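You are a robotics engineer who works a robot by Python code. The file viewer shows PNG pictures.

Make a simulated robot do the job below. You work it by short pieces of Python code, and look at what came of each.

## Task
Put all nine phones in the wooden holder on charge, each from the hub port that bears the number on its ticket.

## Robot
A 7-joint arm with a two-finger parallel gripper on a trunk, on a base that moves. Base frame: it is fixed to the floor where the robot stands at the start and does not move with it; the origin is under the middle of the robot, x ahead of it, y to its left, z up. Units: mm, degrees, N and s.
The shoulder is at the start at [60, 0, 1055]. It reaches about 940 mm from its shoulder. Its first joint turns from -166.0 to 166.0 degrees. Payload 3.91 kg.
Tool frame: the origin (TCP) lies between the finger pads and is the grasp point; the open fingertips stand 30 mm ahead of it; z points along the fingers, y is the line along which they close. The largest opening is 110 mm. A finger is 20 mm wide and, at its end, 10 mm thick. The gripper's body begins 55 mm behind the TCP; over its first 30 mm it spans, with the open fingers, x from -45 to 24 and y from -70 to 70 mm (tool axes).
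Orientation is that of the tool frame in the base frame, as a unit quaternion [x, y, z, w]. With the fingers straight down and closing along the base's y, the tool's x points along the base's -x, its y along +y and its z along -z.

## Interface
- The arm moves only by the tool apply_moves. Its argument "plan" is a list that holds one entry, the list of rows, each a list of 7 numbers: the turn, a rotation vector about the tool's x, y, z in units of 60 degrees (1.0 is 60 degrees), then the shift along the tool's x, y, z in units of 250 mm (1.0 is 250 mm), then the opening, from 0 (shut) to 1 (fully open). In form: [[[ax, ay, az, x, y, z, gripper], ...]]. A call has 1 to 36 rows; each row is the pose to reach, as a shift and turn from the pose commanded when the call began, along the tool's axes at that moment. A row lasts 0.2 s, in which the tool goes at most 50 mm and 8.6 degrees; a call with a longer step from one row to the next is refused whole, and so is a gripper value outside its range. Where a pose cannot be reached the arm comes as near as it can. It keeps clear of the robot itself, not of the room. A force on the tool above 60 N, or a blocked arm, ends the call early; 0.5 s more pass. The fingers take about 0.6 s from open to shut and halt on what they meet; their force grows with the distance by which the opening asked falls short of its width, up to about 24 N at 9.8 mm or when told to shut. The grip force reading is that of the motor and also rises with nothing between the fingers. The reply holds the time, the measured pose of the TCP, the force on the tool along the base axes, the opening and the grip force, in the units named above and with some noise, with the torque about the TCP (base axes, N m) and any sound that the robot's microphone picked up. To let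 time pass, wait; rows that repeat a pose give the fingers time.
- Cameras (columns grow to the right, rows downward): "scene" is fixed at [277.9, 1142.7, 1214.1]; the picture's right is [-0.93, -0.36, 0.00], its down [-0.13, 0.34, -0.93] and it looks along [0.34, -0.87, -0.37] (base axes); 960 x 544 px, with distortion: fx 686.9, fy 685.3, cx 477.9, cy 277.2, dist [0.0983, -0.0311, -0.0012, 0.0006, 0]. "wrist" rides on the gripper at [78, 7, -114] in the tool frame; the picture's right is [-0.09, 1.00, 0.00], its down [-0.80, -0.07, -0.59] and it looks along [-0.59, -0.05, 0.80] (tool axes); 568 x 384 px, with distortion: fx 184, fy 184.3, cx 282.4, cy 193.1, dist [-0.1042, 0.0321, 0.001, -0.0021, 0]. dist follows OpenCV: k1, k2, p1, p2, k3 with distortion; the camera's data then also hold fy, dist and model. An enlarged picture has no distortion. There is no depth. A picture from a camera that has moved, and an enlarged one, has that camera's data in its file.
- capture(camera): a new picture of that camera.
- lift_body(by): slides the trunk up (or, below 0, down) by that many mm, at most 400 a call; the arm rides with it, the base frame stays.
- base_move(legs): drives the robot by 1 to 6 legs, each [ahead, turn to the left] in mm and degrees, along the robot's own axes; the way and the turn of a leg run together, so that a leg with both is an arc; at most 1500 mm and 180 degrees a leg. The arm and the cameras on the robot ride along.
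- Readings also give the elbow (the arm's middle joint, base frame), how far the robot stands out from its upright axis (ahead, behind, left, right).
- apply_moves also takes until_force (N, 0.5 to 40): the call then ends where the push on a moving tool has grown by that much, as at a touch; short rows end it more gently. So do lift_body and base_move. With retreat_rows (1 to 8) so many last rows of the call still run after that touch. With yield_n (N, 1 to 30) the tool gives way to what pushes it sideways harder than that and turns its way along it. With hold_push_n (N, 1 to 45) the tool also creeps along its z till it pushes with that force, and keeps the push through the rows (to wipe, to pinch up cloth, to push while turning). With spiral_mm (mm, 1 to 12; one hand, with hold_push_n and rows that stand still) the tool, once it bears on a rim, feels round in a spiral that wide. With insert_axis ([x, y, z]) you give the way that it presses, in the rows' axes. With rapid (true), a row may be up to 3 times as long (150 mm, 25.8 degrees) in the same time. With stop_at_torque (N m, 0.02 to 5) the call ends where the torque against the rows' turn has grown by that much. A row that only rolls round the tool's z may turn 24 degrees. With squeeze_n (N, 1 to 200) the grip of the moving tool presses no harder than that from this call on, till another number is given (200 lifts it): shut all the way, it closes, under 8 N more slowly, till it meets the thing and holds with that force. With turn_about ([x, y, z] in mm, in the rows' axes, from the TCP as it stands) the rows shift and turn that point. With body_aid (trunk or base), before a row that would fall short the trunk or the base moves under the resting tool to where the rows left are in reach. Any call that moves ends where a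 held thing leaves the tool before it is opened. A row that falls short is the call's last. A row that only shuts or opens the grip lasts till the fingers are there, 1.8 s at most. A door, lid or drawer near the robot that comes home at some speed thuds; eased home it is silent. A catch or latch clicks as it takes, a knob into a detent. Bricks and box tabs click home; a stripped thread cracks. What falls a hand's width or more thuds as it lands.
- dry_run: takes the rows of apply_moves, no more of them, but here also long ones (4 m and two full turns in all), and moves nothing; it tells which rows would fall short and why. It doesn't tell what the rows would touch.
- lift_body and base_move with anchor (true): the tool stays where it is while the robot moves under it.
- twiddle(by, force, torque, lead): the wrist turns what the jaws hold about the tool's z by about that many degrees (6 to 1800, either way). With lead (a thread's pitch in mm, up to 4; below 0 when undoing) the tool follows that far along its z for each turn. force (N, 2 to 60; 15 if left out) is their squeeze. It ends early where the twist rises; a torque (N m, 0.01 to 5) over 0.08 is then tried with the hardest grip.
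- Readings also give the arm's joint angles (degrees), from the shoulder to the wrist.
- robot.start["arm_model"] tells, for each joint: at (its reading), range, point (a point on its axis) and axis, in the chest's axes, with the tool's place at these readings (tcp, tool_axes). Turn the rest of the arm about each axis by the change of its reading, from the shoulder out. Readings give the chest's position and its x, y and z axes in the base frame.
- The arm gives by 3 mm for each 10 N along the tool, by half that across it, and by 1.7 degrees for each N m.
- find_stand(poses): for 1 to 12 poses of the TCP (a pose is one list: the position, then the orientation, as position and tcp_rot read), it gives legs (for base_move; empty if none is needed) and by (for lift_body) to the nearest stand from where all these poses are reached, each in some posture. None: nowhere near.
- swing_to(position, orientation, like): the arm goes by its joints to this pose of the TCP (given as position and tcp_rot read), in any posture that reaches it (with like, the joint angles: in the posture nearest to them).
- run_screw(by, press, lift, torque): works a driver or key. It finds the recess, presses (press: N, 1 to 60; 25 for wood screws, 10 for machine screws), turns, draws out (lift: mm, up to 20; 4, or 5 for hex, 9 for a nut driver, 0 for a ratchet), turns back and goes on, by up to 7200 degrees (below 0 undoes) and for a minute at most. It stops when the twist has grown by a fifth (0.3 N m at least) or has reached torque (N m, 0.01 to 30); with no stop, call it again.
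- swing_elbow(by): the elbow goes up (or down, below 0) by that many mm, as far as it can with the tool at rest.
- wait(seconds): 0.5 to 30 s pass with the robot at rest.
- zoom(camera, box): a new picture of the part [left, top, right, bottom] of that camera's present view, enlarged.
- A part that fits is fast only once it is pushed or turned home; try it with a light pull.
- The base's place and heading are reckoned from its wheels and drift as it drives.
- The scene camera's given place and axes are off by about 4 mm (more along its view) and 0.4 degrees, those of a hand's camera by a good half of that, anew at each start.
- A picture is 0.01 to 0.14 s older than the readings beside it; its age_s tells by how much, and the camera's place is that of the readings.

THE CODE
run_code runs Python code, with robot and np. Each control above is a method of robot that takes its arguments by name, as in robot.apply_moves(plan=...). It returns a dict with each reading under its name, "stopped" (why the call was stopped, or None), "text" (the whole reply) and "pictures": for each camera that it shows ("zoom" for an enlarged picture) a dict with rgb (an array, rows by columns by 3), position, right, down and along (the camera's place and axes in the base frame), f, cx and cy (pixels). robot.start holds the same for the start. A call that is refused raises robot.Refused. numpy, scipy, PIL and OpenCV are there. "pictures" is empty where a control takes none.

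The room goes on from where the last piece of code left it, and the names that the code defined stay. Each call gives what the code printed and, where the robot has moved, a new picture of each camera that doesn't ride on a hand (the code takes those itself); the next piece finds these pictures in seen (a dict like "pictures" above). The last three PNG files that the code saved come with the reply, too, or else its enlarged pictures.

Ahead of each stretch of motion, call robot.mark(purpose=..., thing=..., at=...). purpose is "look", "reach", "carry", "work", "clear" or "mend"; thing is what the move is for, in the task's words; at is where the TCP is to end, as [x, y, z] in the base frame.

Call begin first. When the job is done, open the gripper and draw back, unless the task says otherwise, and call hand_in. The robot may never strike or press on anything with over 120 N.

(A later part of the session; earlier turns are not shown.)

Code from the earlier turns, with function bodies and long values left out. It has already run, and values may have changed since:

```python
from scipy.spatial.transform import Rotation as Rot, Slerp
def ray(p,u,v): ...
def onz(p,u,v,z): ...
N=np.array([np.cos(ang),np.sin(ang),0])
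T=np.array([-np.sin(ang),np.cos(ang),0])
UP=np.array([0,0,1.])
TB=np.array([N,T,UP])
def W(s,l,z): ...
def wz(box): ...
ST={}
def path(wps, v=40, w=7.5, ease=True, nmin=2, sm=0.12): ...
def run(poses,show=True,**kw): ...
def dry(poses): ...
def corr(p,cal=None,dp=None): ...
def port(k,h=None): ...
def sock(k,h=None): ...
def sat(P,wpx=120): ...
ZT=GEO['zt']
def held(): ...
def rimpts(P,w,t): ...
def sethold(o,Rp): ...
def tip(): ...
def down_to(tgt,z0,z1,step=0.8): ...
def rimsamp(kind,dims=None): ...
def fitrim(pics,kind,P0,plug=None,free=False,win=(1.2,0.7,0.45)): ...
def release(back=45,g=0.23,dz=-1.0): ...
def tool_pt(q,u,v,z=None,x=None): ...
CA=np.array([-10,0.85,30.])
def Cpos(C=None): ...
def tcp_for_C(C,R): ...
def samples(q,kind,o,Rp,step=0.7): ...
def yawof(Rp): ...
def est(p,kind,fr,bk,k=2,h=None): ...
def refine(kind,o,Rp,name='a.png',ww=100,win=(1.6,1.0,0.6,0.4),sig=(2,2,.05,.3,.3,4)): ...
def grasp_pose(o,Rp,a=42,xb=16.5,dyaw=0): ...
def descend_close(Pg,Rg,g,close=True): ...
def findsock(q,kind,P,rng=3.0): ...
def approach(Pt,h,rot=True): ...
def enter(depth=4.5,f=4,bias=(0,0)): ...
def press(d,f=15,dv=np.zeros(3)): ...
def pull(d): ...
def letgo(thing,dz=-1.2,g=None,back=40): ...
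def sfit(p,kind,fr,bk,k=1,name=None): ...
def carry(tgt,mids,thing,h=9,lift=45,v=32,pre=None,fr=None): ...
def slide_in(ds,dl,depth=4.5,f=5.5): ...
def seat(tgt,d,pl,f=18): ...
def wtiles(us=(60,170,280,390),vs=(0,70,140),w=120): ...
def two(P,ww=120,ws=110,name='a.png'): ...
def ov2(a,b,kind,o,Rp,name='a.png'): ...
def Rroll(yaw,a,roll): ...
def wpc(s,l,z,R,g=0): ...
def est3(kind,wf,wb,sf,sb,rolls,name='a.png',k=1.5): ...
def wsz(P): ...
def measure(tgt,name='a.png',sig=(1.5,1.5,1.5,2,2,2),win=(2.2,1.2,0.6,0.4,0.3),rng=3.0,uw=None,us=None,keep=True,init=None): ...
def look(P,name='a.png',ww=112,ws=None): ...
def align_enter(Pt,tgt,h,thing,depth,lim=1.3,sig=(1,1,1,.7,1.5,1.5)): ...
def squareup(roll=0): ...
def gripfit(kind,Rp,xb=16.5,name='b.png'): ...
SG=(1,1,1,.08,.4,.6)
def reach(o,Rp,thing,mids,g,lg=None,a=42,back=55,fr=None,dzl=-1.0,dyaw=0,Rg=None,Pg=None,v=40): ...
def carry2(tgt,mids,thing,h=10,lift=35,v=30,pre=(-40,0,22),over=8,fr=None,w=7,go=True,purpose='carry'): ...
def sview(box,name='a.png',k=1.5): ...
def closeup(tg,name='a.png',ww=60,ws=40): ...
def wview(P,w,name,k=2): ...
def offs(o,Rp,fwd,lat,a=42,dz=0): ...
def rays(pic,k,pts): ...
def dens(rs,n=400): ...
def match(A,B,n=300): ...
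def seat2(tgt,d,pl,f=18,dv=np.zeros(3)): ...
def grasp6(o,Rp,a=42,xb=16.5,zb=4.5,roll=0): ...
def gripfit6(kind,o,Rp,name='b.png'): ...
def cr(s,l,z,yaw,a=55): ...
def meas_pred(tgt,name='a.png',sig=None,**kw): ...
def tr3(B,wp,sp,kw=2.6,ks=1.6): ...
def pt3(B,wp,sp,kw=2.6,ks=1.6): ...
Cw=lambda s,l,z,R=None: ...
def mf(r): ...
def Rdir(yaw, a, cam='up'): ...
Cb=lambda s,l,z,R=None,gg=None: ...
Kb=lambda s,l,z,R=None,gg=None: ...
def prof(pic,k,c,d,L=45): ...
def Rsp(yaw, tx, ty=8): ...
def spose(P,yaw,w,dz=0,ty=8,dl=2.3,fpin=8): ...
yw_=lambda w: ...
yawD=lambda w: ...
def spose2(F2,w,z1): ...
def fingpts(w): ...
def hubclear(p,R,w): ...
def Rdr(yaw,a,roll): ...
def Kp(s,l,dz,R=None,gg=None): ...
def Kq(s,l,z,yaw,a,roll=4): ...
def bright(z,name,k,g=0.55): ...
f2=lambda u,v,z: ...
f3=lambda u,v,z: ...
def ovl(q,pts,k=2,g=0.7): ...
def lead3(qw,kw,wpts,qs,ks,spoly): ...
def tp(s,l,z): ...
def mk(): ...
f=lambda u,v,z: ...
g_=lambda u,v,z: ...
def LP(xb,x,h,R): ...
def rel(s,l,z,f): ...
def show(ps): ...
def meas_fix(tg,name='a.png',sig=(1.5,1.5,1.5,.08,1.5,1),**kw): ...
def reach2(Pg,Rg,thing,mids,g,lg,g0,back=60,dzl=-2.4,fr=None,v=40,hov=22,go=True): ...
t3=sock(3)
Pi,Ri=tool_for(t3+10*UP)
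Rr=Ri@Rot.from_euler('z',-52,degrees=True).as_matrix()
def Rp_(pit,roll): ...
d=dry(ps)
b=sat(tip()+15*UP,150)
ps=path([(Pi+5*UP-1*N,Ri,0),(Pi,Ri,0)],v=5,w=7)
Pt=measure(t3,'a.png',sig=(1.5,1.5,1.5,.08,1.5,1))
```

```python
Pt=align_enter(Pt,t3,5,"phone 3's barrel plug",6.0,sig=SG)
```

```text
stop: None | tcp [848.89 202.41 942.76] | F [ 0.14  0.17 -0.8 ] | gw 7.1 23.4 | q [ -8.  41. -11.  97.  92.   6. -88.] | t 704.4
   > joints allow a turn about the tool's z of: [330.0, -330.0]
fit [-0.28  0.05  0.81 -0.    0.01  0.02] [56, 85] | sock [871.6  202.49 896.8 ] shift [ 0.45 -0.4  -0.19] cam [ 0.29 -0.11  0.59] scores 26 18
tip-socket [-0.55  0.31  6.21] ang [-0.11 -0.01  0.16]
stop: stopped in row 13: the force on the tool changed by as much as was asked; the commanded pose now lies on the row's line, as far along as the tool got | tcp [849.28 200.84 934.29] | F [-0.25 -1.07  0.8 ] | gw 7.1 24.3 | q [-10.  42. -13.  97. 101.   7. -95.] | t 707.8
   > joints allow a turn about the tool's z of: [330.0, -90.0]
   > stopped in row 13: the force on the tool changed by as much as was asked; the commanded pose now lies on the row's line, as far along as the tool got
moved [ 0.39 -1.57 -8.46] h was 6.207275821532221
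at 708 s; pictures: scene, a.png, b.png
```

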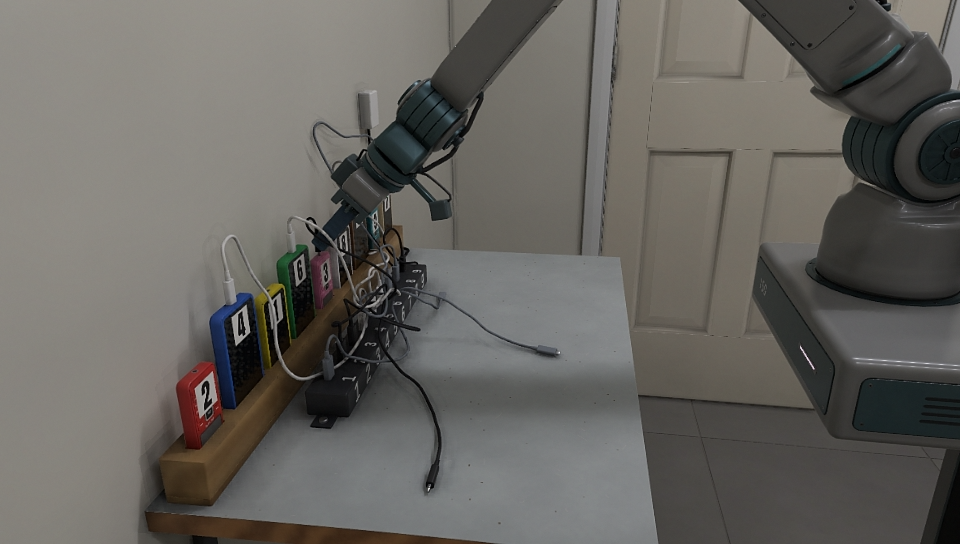

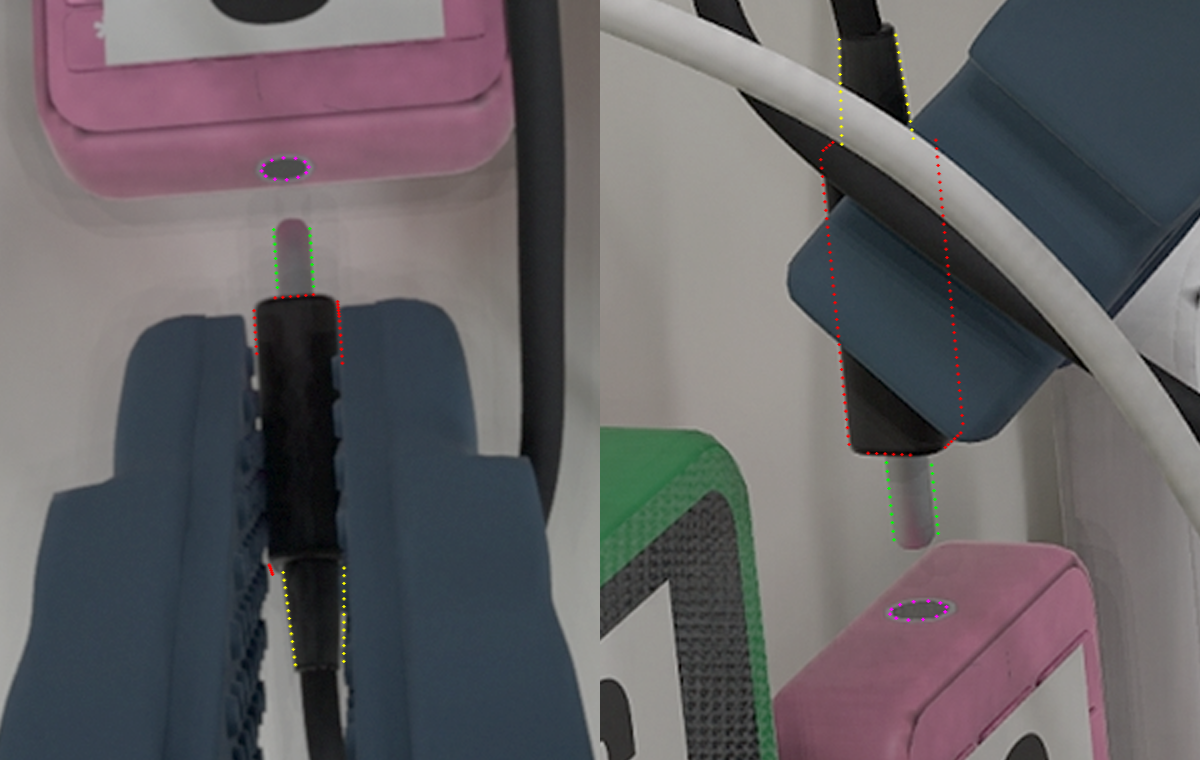

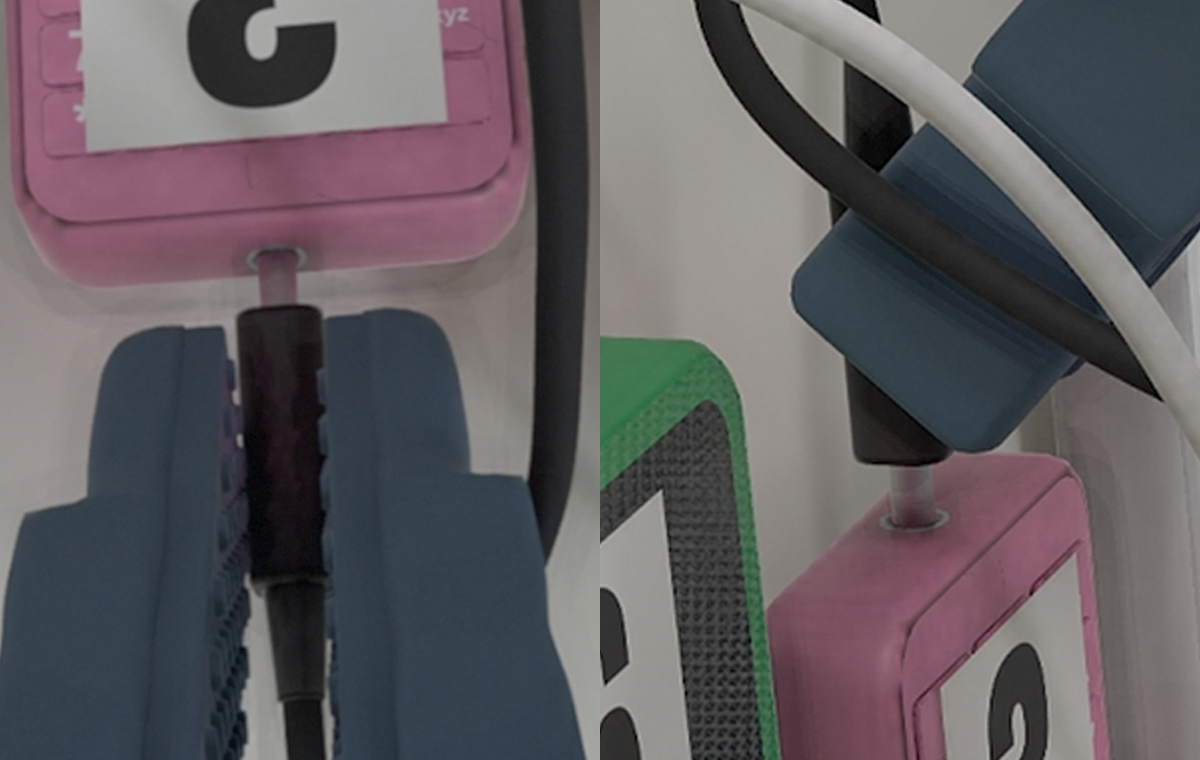

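```python
r=seat(t3,13,6.2,16)
closeup(t3,'a.png')
```

```text
stop: None | tcp [848.42 202.04 928.55] | F [-1.1   0.56 10.7 ] | gw 7.1 23.8 | q [ -13.   44.  -18.   97.  109.   10. -101.] | t 710.6
   > joints allow a turn about the tool's z of: [330.0, -130.0]
   > heard: snap
moved [-0.87  1.2  -5.74]
stop: None | tcp [849.66 201.42 927.75] | F [-0.79 -0.74  0.7 ] | gw 7.1 23.5 | q [-11.  43. -16.  97. 104.   8. -98.] | t 711.6
   > mean force: [-0.04, -0.55, 1.01]
   > joints allow a turn about the tool's z of: [330.0, -90.0]
moved [ 1.25 -0.62 -0.8 ]
px/mm dN [1.7 9.8] dT [25.9 -2.1] dU [ 1.5 24.5]
px/mm dN [-27.9  -1.2] dT [-10.2   9.9] dU [ -2.6 -27.4]
at 712 s; pictures: scene, b.png, a.png
```

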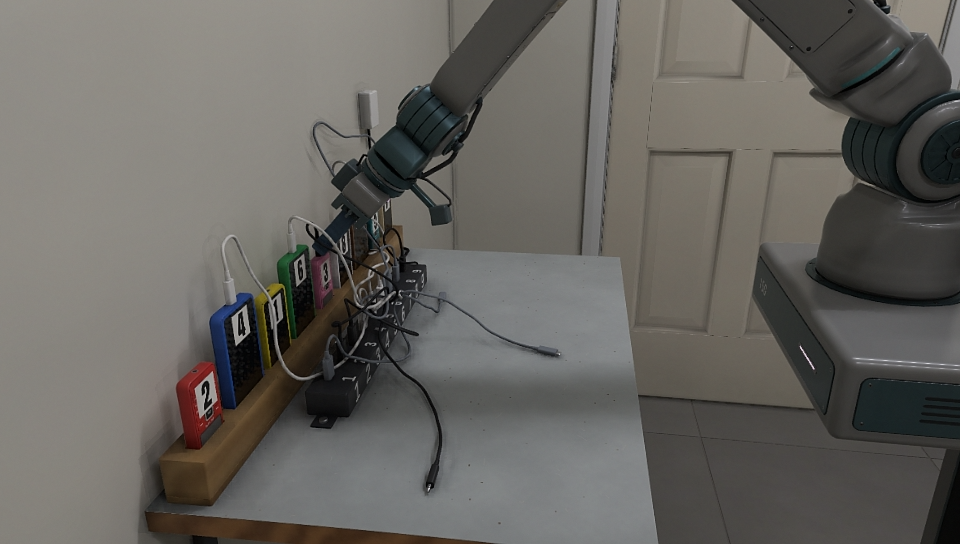

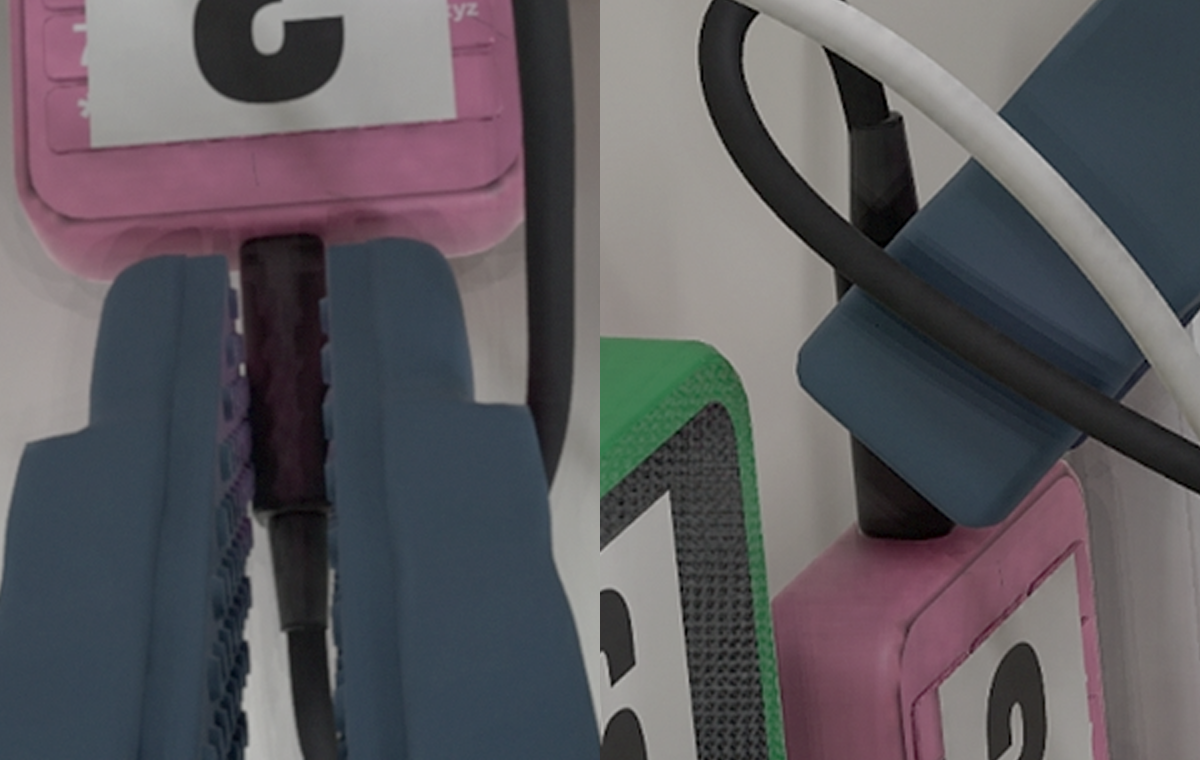

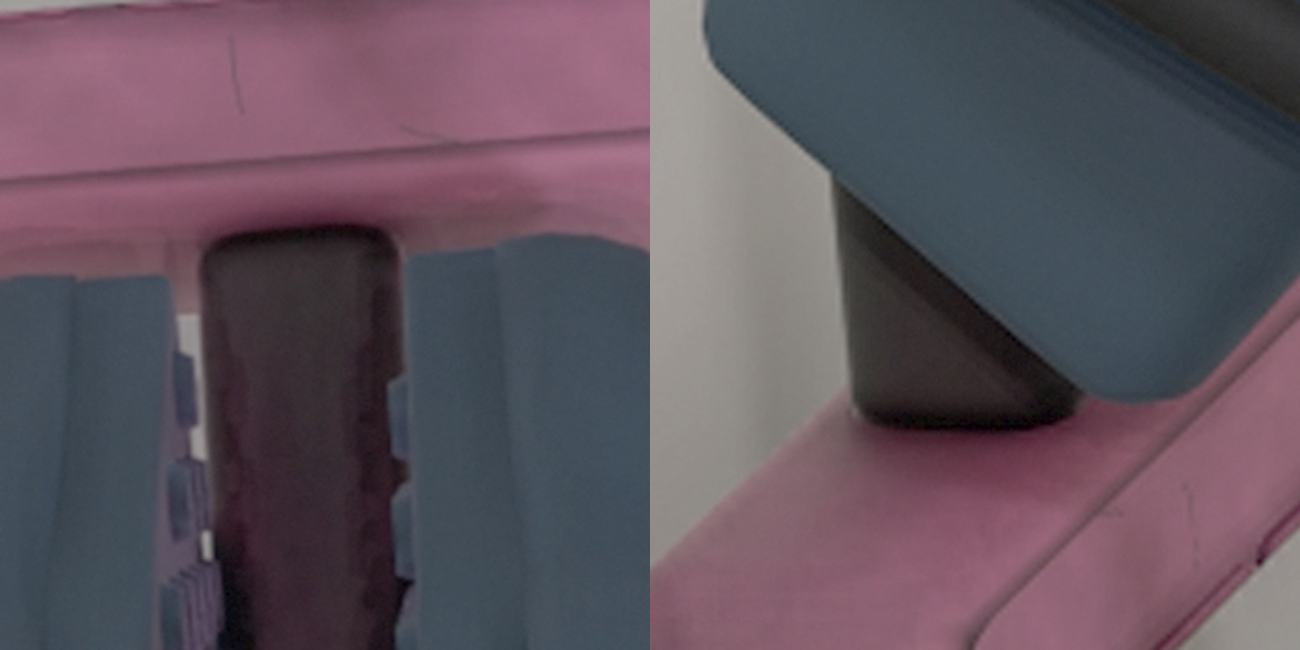

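```python
r=pull(2.2)
closeup(t3,'c.png')
z=sview([330,240,490,360],'a.png',1.7)
bright(ST['w'],'b.png',2,0.8)
```

```text
stop: None | tcp [848.33 202.44 928.41] | F [-1.06 -0.57 -0.9 ] | gw 7.1 24.0 | q [-11.  43. -15.  97. 104.   8. -97.] | t 712.7
   > mean force: [-0.25, -0.02, -1.09]
   > joints allow a turn about the tool's z of: [330.0, -90.0]
moved [-1.34  1.02  0.66]
px/mm dN [1.8 9.7] dT [25.7 -2.1] dU [ 1.5 24.3]
px/mm dN [-27.9  -1.2] dT [-10.2   9.9] dU [ -2.6 -27.4]
at 713 s; pictures: scene, c.png, a.png, b.png
```

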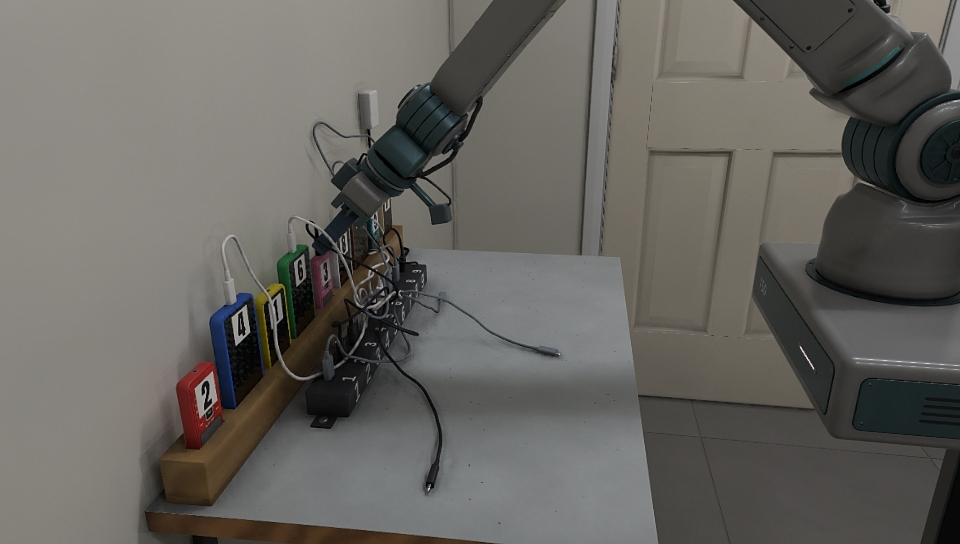

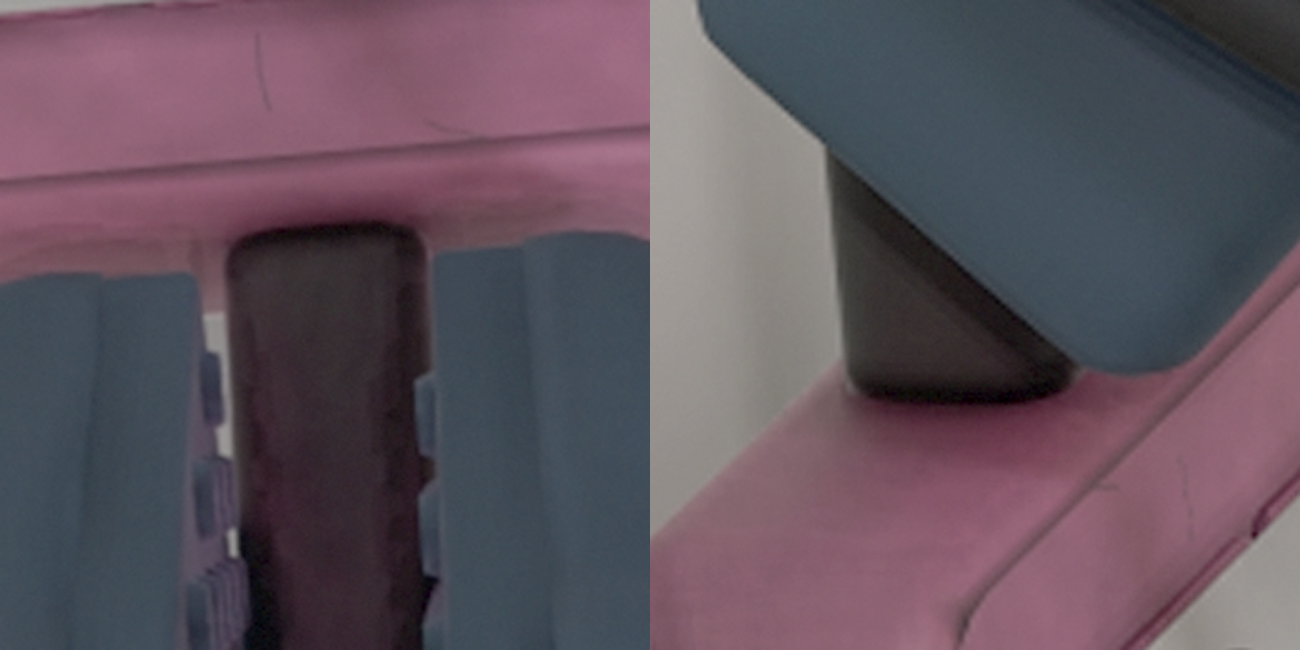

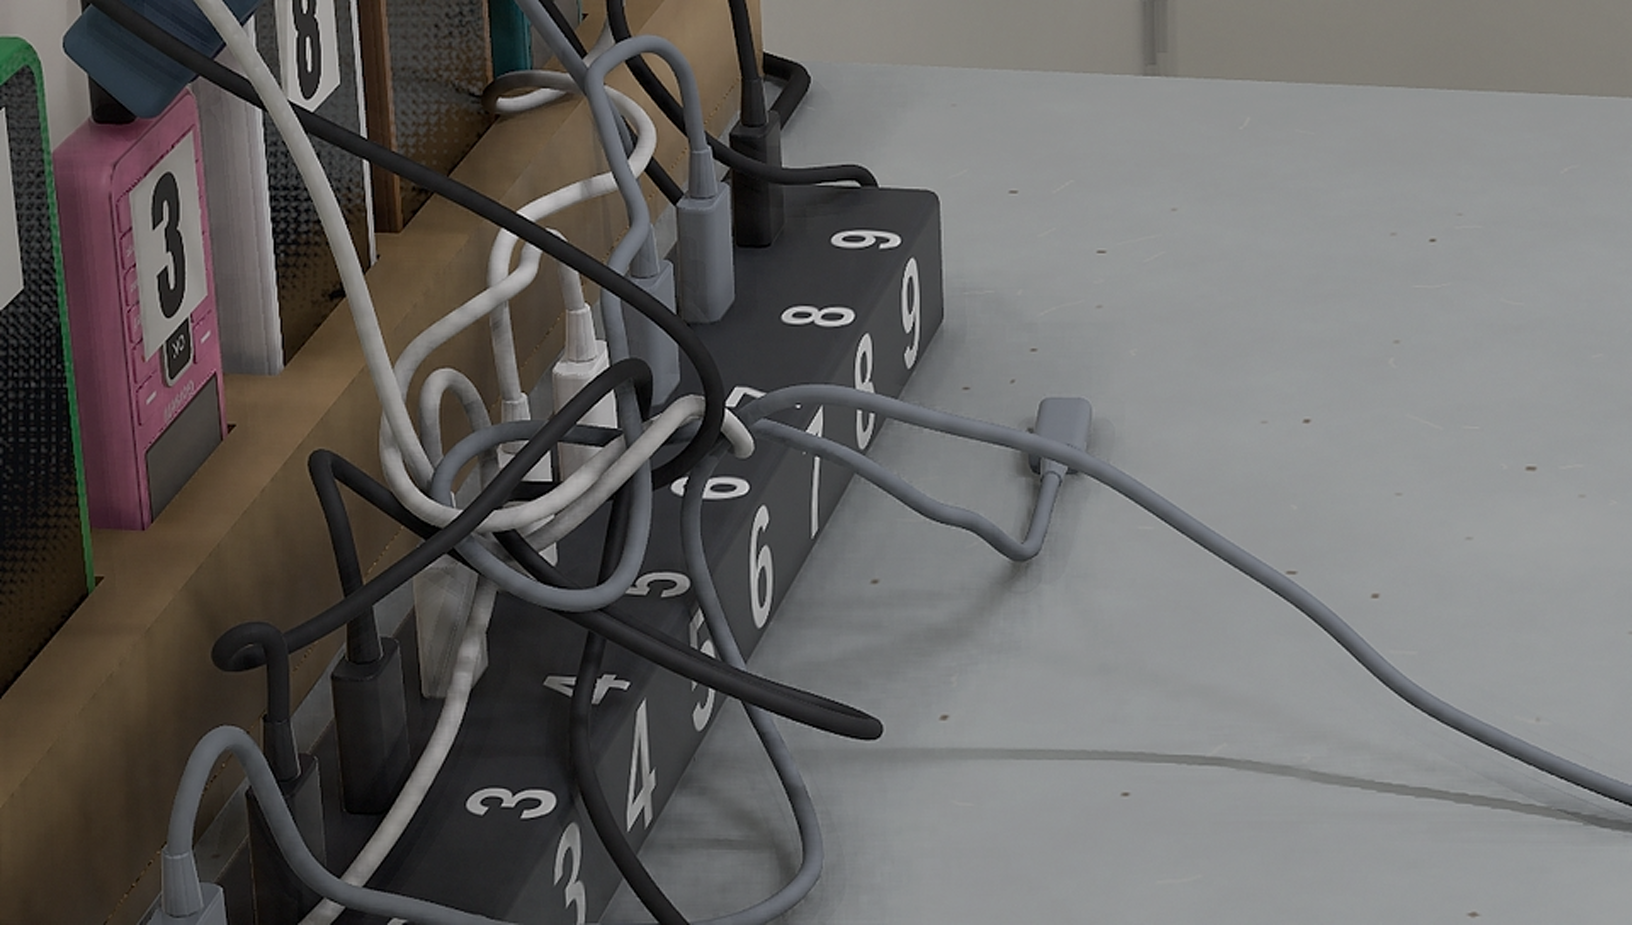

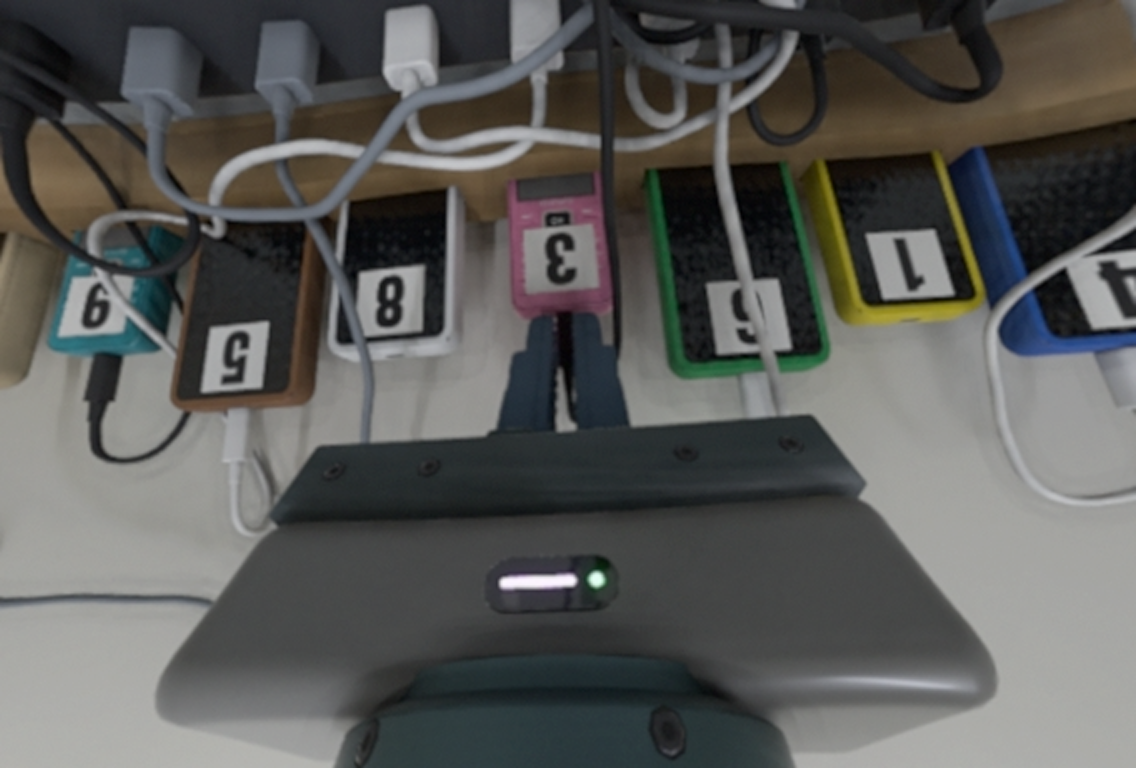

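```python
print(CA)
P=onz(corr(z),1062/1.7,430/1.7,ZT+5); print(TB@P)
zz=sat(P,70); bright(zz,'a.png',1.5,0.8)
```

```text
[-10.     0.85  30.  ]
[731.09  62.97 785.02]
at 713 s; pictures: a.png
```

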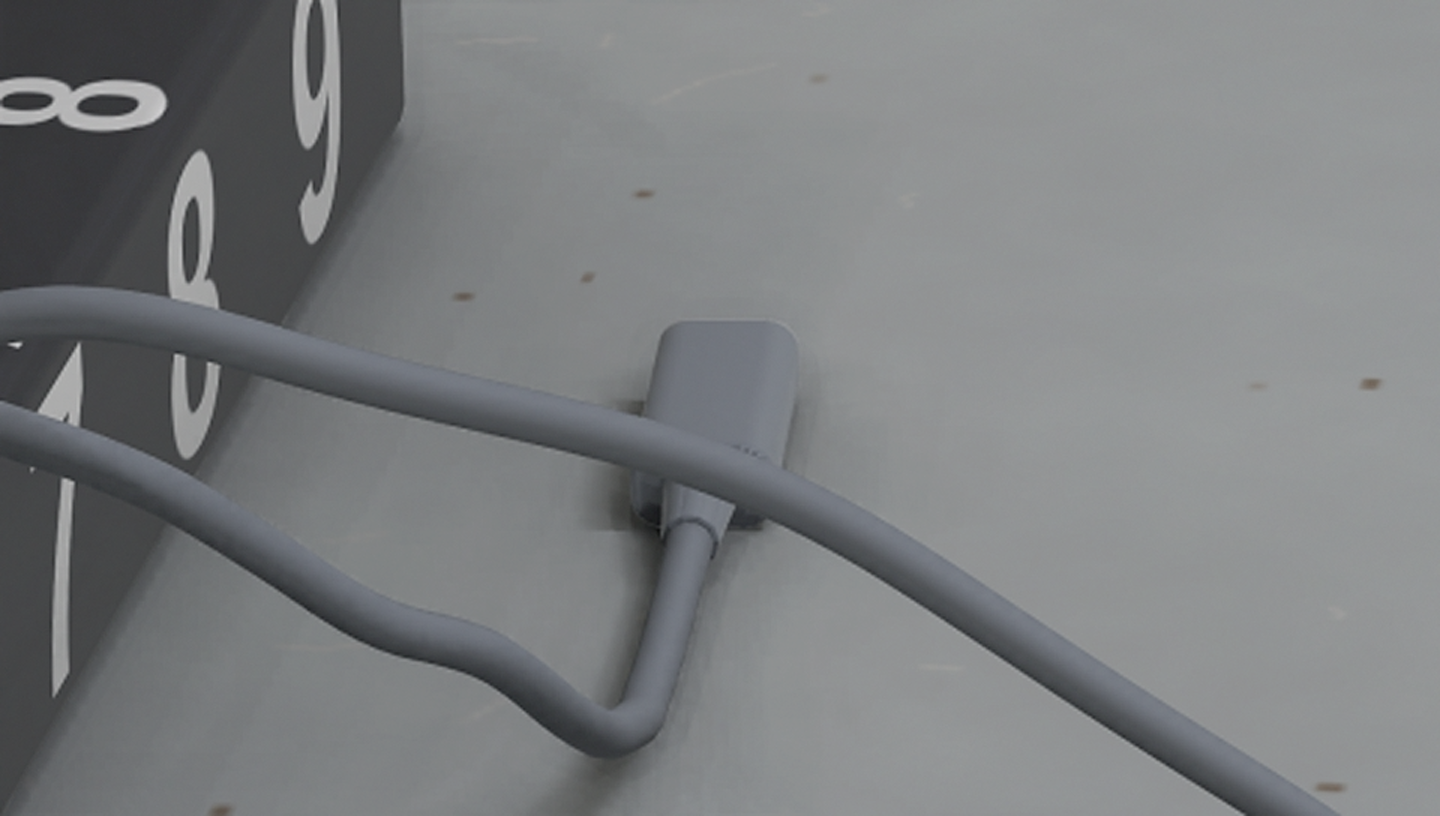

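```python
o,Rp=sfit(zz,'G',(730,323),(705,455),k=1.5,name='a.png'); oG3,RG3=o,Rp
def tri_s(q,u,v,k,l=None,s=None,z=None):
    o_,d=ray(q,(u+.5)/k-.5,(v+.5)/k-.5); o_=TB@o_; d=TB@d
    t=(l-o_[1])/d[1] if l is not None else (s-o_[0])/d[0] if s is not None else (z-o_[2])/d[2]
    return np.round(o_+t*d)
qs=corr(z)
for l in (190,205,220): print('ring',tri_s(qs,745,430,1.7,l=l),'G2 arch',tri_s(qs,830,395,1.7,l=l),tri_s(qs,1060,450,1.7,l=l),tri_s(qs,1300,600,1.7,l=l))
print('G3 knee',tri_s(qs,1020,555,1.7,z=783))
for a in (55,62,70):
    Pg,Rg=grasp_pose(o,Rp,a,xb=18)
    f=lambda x,y,zz_: np.round(TB@(Pg+Rg@np.array([x,y,zz_])))
    print(a,'tcp',f(0,0,0),'blk',f(-45,0,-55),f(-45,0,-85),'palm',f(-24,-66,-55),f(-24,66,-55),f(24,-66,-55),f(24,66,-55),'wrist',f(0,0,-205),'cam',f(78,7,-114))
wv=wz([0,0,568,384]) if False else None
q=corr(ST['w']); zs=sview([300,110,420,330],'b.png',1.6); bright(ST['w'],'c.png',2,0.8); print(zs['rgb'].shape)
```

```text
G [732.95  49.32 783.25] -84.5 [ 0.4   0.15 -0.    0.   -0.8  -0.96] [86]
ring [764. 190. 838.] G2 arch [748. 190. 845.] [706. 190. 837.] [663. 190. 810.]
ring [760. 205. 844.] G2 arch [744. 205. 852.] [703. 205. 844.] [661. 205. 817.]
ring [756. 220. 851.] G2 arch [740. 220. 859.] [700. 220. 850.] [658. 220. 824.]
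G3 knee [729. 120. 783.]
55 tcp [731.  76. 810.] blk [725. 144. 829.] [723. 162. 854.] palm [792. 134. 841.] [661. 121. 841.] [796.  94. 869.] [664.  82. 869.] wrist [720. 193. 978.] cam [724.  77. 948.]
62 tcp [732.  73. 811.] blk [725. 138. 838.] [724. 152. 865.] palm [793. 126. 848.] [661. 113. 848.] [797.  83. 871.] [665.  71. 871.] wrist [722. 168. 992.] cam [726.  57. 948.]
70 tcp [732.  68. 811.] blk [726. 129. 847.] [725. 139. 876.] palm [794. 116. 855.] [662. 103. 855.] [798.  71. 871.] [667.  58. 871.] wrist [ 725.  138. 1004.] cam [728.  33. 945.]
(544, 960, 3)
at 713 s; pictures: a.png, b.png, c.png
```

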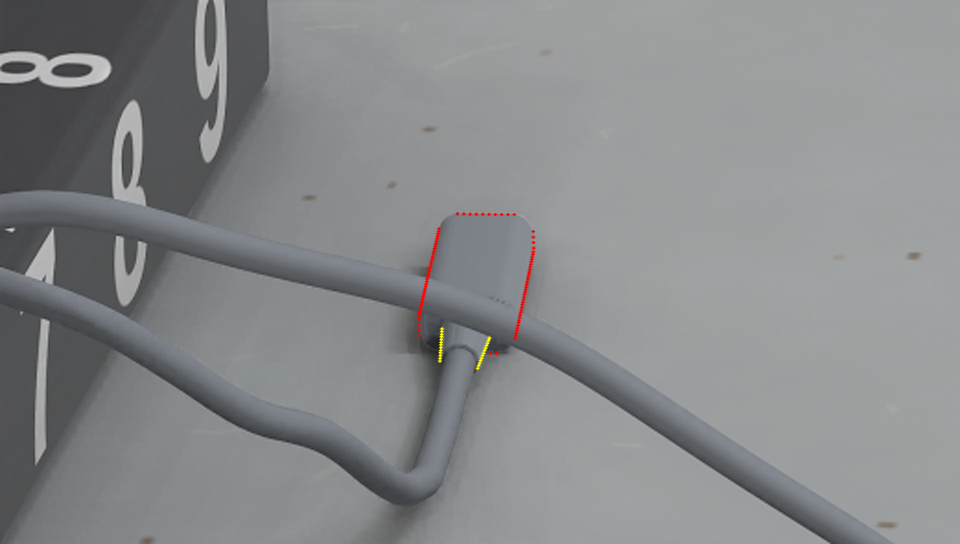

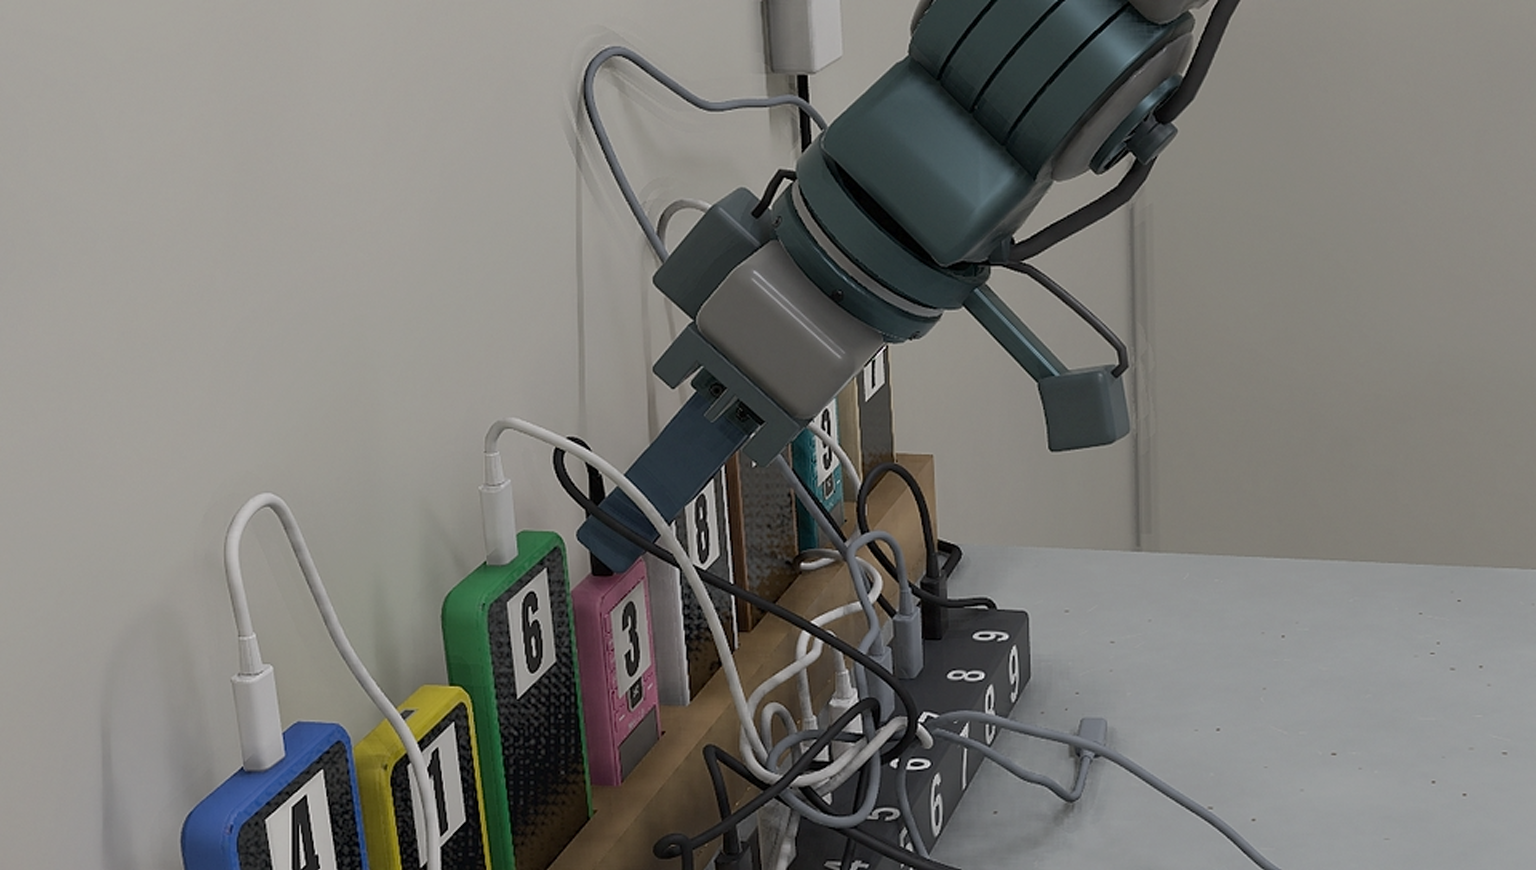

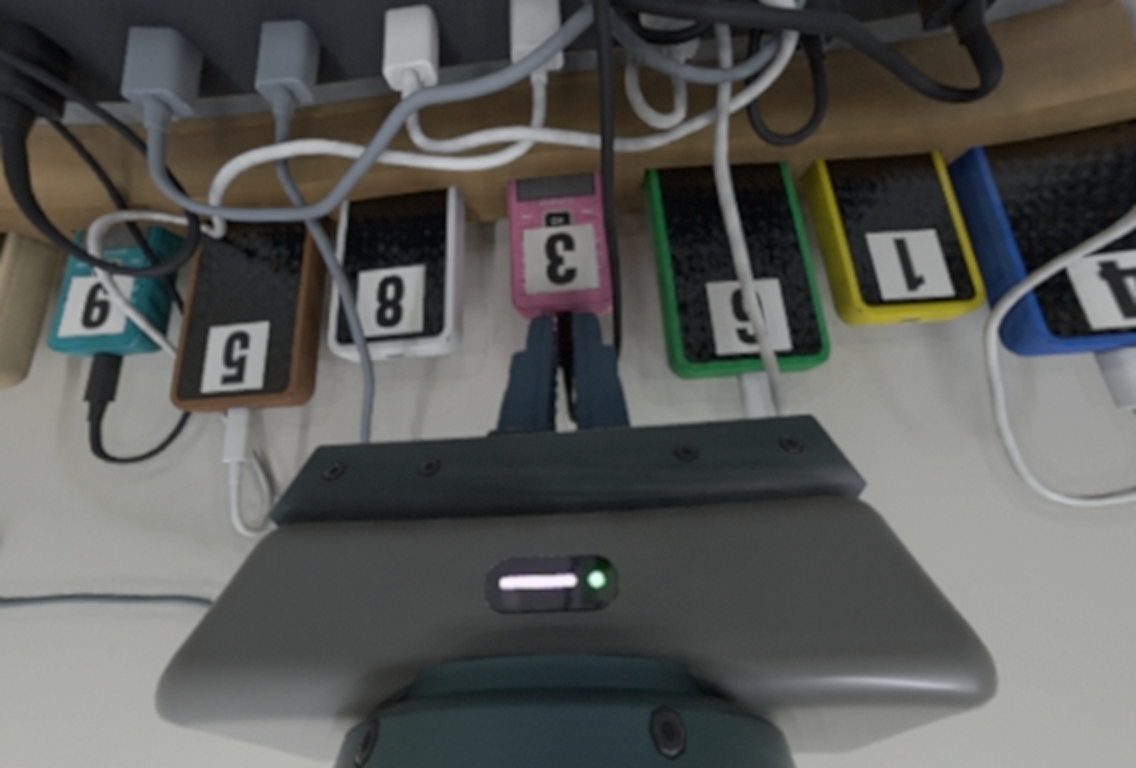

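```python
print([np.round(TB@port(k),1).tolist() for k in range(1,10)]); t8=sock(8); print(TB@t8)
qw=corr(ST['w']); qs2=corr(zs)
for t in lead3(qw,2,[(285,115),(290,185),(330,270),(350,320),(362,360),(368,400),(366,435)],qs2,1.6,[(880,645),(868,590),(850,550),(800,490),(778,460),(715,360),(660,255),(620,180),(590,100),(600,55)]): print('G1',t)
for t in lead3(qw,2,[(160,130),(165,185),(230,213),(310,213),(370,155),(420,100),(500,75),(570,30)],qs,1.7,[(703,150),(690,70),(655,45),(610,55),(593,90),(615,160),(640,220),(612,280),(618,360),(635,430),(645,520)]): print('G3a',t)
```

```text
[[803.8, 374.5, 812.5], [803.5, 331.4, 812.5], [803.2, 288.3, 812.5], [803.0, 245.2, 812.5], [802.7, 202.1, 812.5], [802.4, 159.1, 812.5], [802.1, 116.0, 812.5], [801.9, 72.9, 812.5], [801.6, 29.8, 812.5]]
[870.65 123.88 910.99]
G1 ([800.5, 119.0, 846.4], np.float64(0.0))
G1 ([805.2, 119.8, 869.7], np.float64(0.1))
G1 ([816.3, 128.8, 895.5], np.float64(0.1))
G1 ([825.7, 130.9, 909.8], np.float64(0.0))
G1 ([833.2, 131.4, 922.2], np.float64(0.0))
G1 ([841.6, 129.1, 935.1], np.float64(0.1))
G1 ([851.9, 122.3, 947.1], np.float64(0.0))
G3a ([833.7, 23.7, 802.5], np.float64(0.0))
G3a ([802.3, 78.0, 866.2], np.float64(0.0))
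G3a ([819.2, 82.3, 864.3], np.float64(0.0))
G3a ([805.3, 128.3, 881.5], np.float64(0.0))
G3a ([776.3, 167.1, 894.0], np.float64(0.1))
G3a ([791.0, 170.1, 861.1], np.float64(0.1))
G3a ([785.5, 194.1, 863.4], np.float64(0.2))
G3a ([779.7, 212.9, 859.2], np.float64(0.1))
at 713 s; pictures: none, as the robot has not moved
```

```python
Pg,Rg=grasp_pose(oG3,RG3,55,xb=17.5)
reach2(Pg,Rg,"small plug of the lead from port 8",[W(755,160,955),W(728,95,900)],.22,"phone 3's plug",.15,fr=[.35,.8],back=60,go=False)
p0,R0_=ST['p'].copy(),ST['R'].copy(); sl=Slerp([0,1],Rot.from_matrix([R0_,Rg]))
ps=path([(p0-60*R0_[:,2]+6*UP,R0_,0),(W(755,160,955),sl(.35).as_matrix(),0),(W(728,95,900),sl(.8).as_matrix(),0),(Pg+55*UP,Rg,0),(Pg+22*UP,Rg,0)])
for p,R,g in ps: print(np.round(TB@(p+R@np.array([-24,-66,-55]))),np.round(TB@(p+R@np.array([24,-66,-55]))),np.round(TB@(p+R@np.array([-24,66,-55]))),np.round(TB@(p+R@np.array([24,66,-55]))))
```

```text
20 every row is in reach
tips [859. 202. 918.] wrist [ 700.  203. 1092.] blk [ 835.  202. 1011.] cam [704. 210. 972.]
tips [840. 202. 940.] wrist [ 682.  202. 1114.] blk [ 816.  202. 1033.] cam [685. 208. 994.]
tips [823. 197. 951.] wrist [ 671.  197. 1130.] blk [ 802.  201. 1045.] cam [ 670.  199. 1010.]
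tips [811. 190. 948.] wrist [ 670.  190. 1136.] blk [ 795.  198. 1043.] cam [ 662.  184. 1017.]
tips [800. 183. 943.] wrist [ 671.  184. 1139.] blk [ 790.  196. 1037.] cam [ 657.  168. 1021.]
tips [789. 175. 937.] wrist [ 673.  179. 1142.] blk [ 783.  194. 1031.] cam [ 652.  154. 1026.]
tips [778. 166. 932.] wrist [ 674.  176. 1143.] blk [ 776.  192. 1025.] cam [ 649.  141. 1031.]
tips [768. 158. 926.] wrist [ 677.  174. 1142.] blk [ 770.  189. 1017.] cam [ 649.  128. 1035.]
tips [761. 148. 919.] wrist [ 682.  172. 1139.] blk [ 766.  186. 1008.] cam [ 652.  117. 1037.]
tips [756. 138. 911.] wrist [ 689.  171. 1134.] blk [762. 182. 996.] cam [ 657.  106. 1038.]
tips [751. 127. 904.] wrist [ 694.  170. 1128.] blk [758. 178. 985.] cam [ 663.   97. 1038.]
tips [746. 117. 896.] wrist [ 699.  171. 1120.] blk [754. 174. 973.] cam [ 669.   89. 1038.]
tips [741. 107. 888.] wrist [ 703.  172. 1111.] blk [748. 169. 961.] cam [ 676.   82. 1037.]
tips [736.  96. 881.] wrist [ 706.  174. 1101.] blk [742. 164. 949.] cam [ 682.   77. 1035.]
tips [733.  86. 873.] wrist [ 709.  177. 1089.] blk [737. 159. 936.] cam [ 690.   73. 1031.]
tips [731.  77. 864.] wrist [ 713.  181. 1074.] blk [732. 155. 921.] cam [ 699.   72. 1025.]
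tips [732.  69. 854.] wrist [ 717.  186. 1058.] blk [729. 151. 906.] cam [ 710.   73. 1017.]
tips [732.  63. 840.] wrist [ 719.  190. 1037.] blk [727. 147. 887.] cam [ 719.   75. 1003.]
tips [733.  59. 823.] wrist [ 720.  193. 1015.] blk [725. 144. 867.] cam [724.  77. 986.]
tips [733.  59. 807.] wrist [ 720.  193. 1000.] blk [725. 144. 851.] cam [724.  77. 970.]
[819. 136. 997.] [784. 137. 965.] [819. 268. 997.] [784. 269. 965.]
[ 801.  136. 1019.] [766. 135. 987.] [ 800.  268. 1018.] [764. 267. 986.]
[ 790.  133. 1034.] [ 753.  130. 1003.] [ 783.  265. 1028.] [746. 261. 997.]
[ 788.  130. 1037.] [ 750.  121. 1009.] [ 770.  260. 1023.] [732. 251. 995.]
[ 788.  127. 1037.] [ 749.  113. 1012.] [ 757.  253. 1016.] [719. 240. 991.]
[ 788.  125. 1036.] [ 749.  106. 1014.] [ 745.  246. 1008.] [706. 228. 987.]
[ 787.  124. 1034.] [ 749.  101. 1016.] [ 732.  239. 1001.] [694. 216. 984.]
[ 787.  123. 1029.] [ 750.   96. 1016.] [720. 231. 993.] [683. 204. 980.]
[ 789.  123. 1023.] [ 754.   91. 1014.] [711. 222. 984.] [676. 190. 975.]
[ 793.  123. 1014.] [ 760.   88. 1010.] [704. 212. 974.] [671. 177. 969.]
[ 795.  123. 1005.] [ 765.   85. 1004.] [696. 201. 965.] [666. 163. 964.]
[796. 123. 994.] [770.  83. 998.] [688. 190. 956.] [662. 150. 960.]
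[796. 124. 982.] [774.  82. 991.] [681. 178. 947.] [659. 137. 955.]
[795. 125. 970.] [777.  82. 983.] [674. 166. 939.] [656. 124. 951.]
[794. 126. 956.] [781.  83. 973.] [668. 155. 930.] [654. 112. 947.]
[794. 128. 940.] [785.  85. 960.] [664. 144. 920.] [656. 101. 941.]
[794. 130. 922.] [790.  89. 946.] [662. 134. 910.] [659.  93. 934.]
[793. 132. 901.] [794.  92. 927.] [661. 126. 896.] [662.  85. 922.]
[792. 133. 879.] [796.  94. 906.] [661. 120. 879.] [664.  81. 906.]
[792. 133. 863.] [796.  94. 891.] [661. 120. 863.] [664.  81. 891.]
at 713 s; pictures: scene
```

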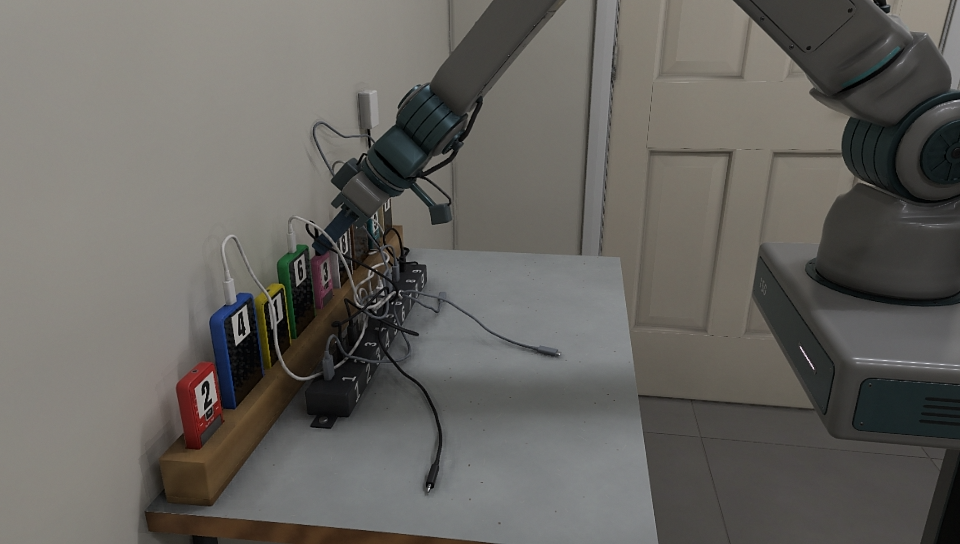

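```python
Pg,Rg=grasp_pose(oG3,RG3,55,xb=17.5,dyaw=4)
r=reach2(Pg,Rg,"small plug of the lead from port 8",[W(752,160,955),W(724,95,900)],.22,"phone 3's plug",.15,fr=[.35,.8],back=60,dzl=-1.5)
o,Rp=refine('G',oG3,RG3,'a.png',win=(2.5,1.6,1,.6,.4),sig=(3,2,.02,.2,.05,4))
z=sview([270,200,470,390],'b.png',1.5)
```

```text
20 every row is in reach
stop: None | tcp [729.72  76.46 831.32] | F [0.77 0.23 0.5 ] | gw 24.1 0.1 | q [-29.  61. -44.  96.   5.  29. -99.] | t 717.9
   > joints allow a turn about the tool's z of: [310.0, -120.0]
plug [731.88  49.25 783.25] -82.5 corr [-0.03 -1.07  0.   -0.    0.    2.01] [111]
at 718 s; pictures: scene, a.png, b.png
```

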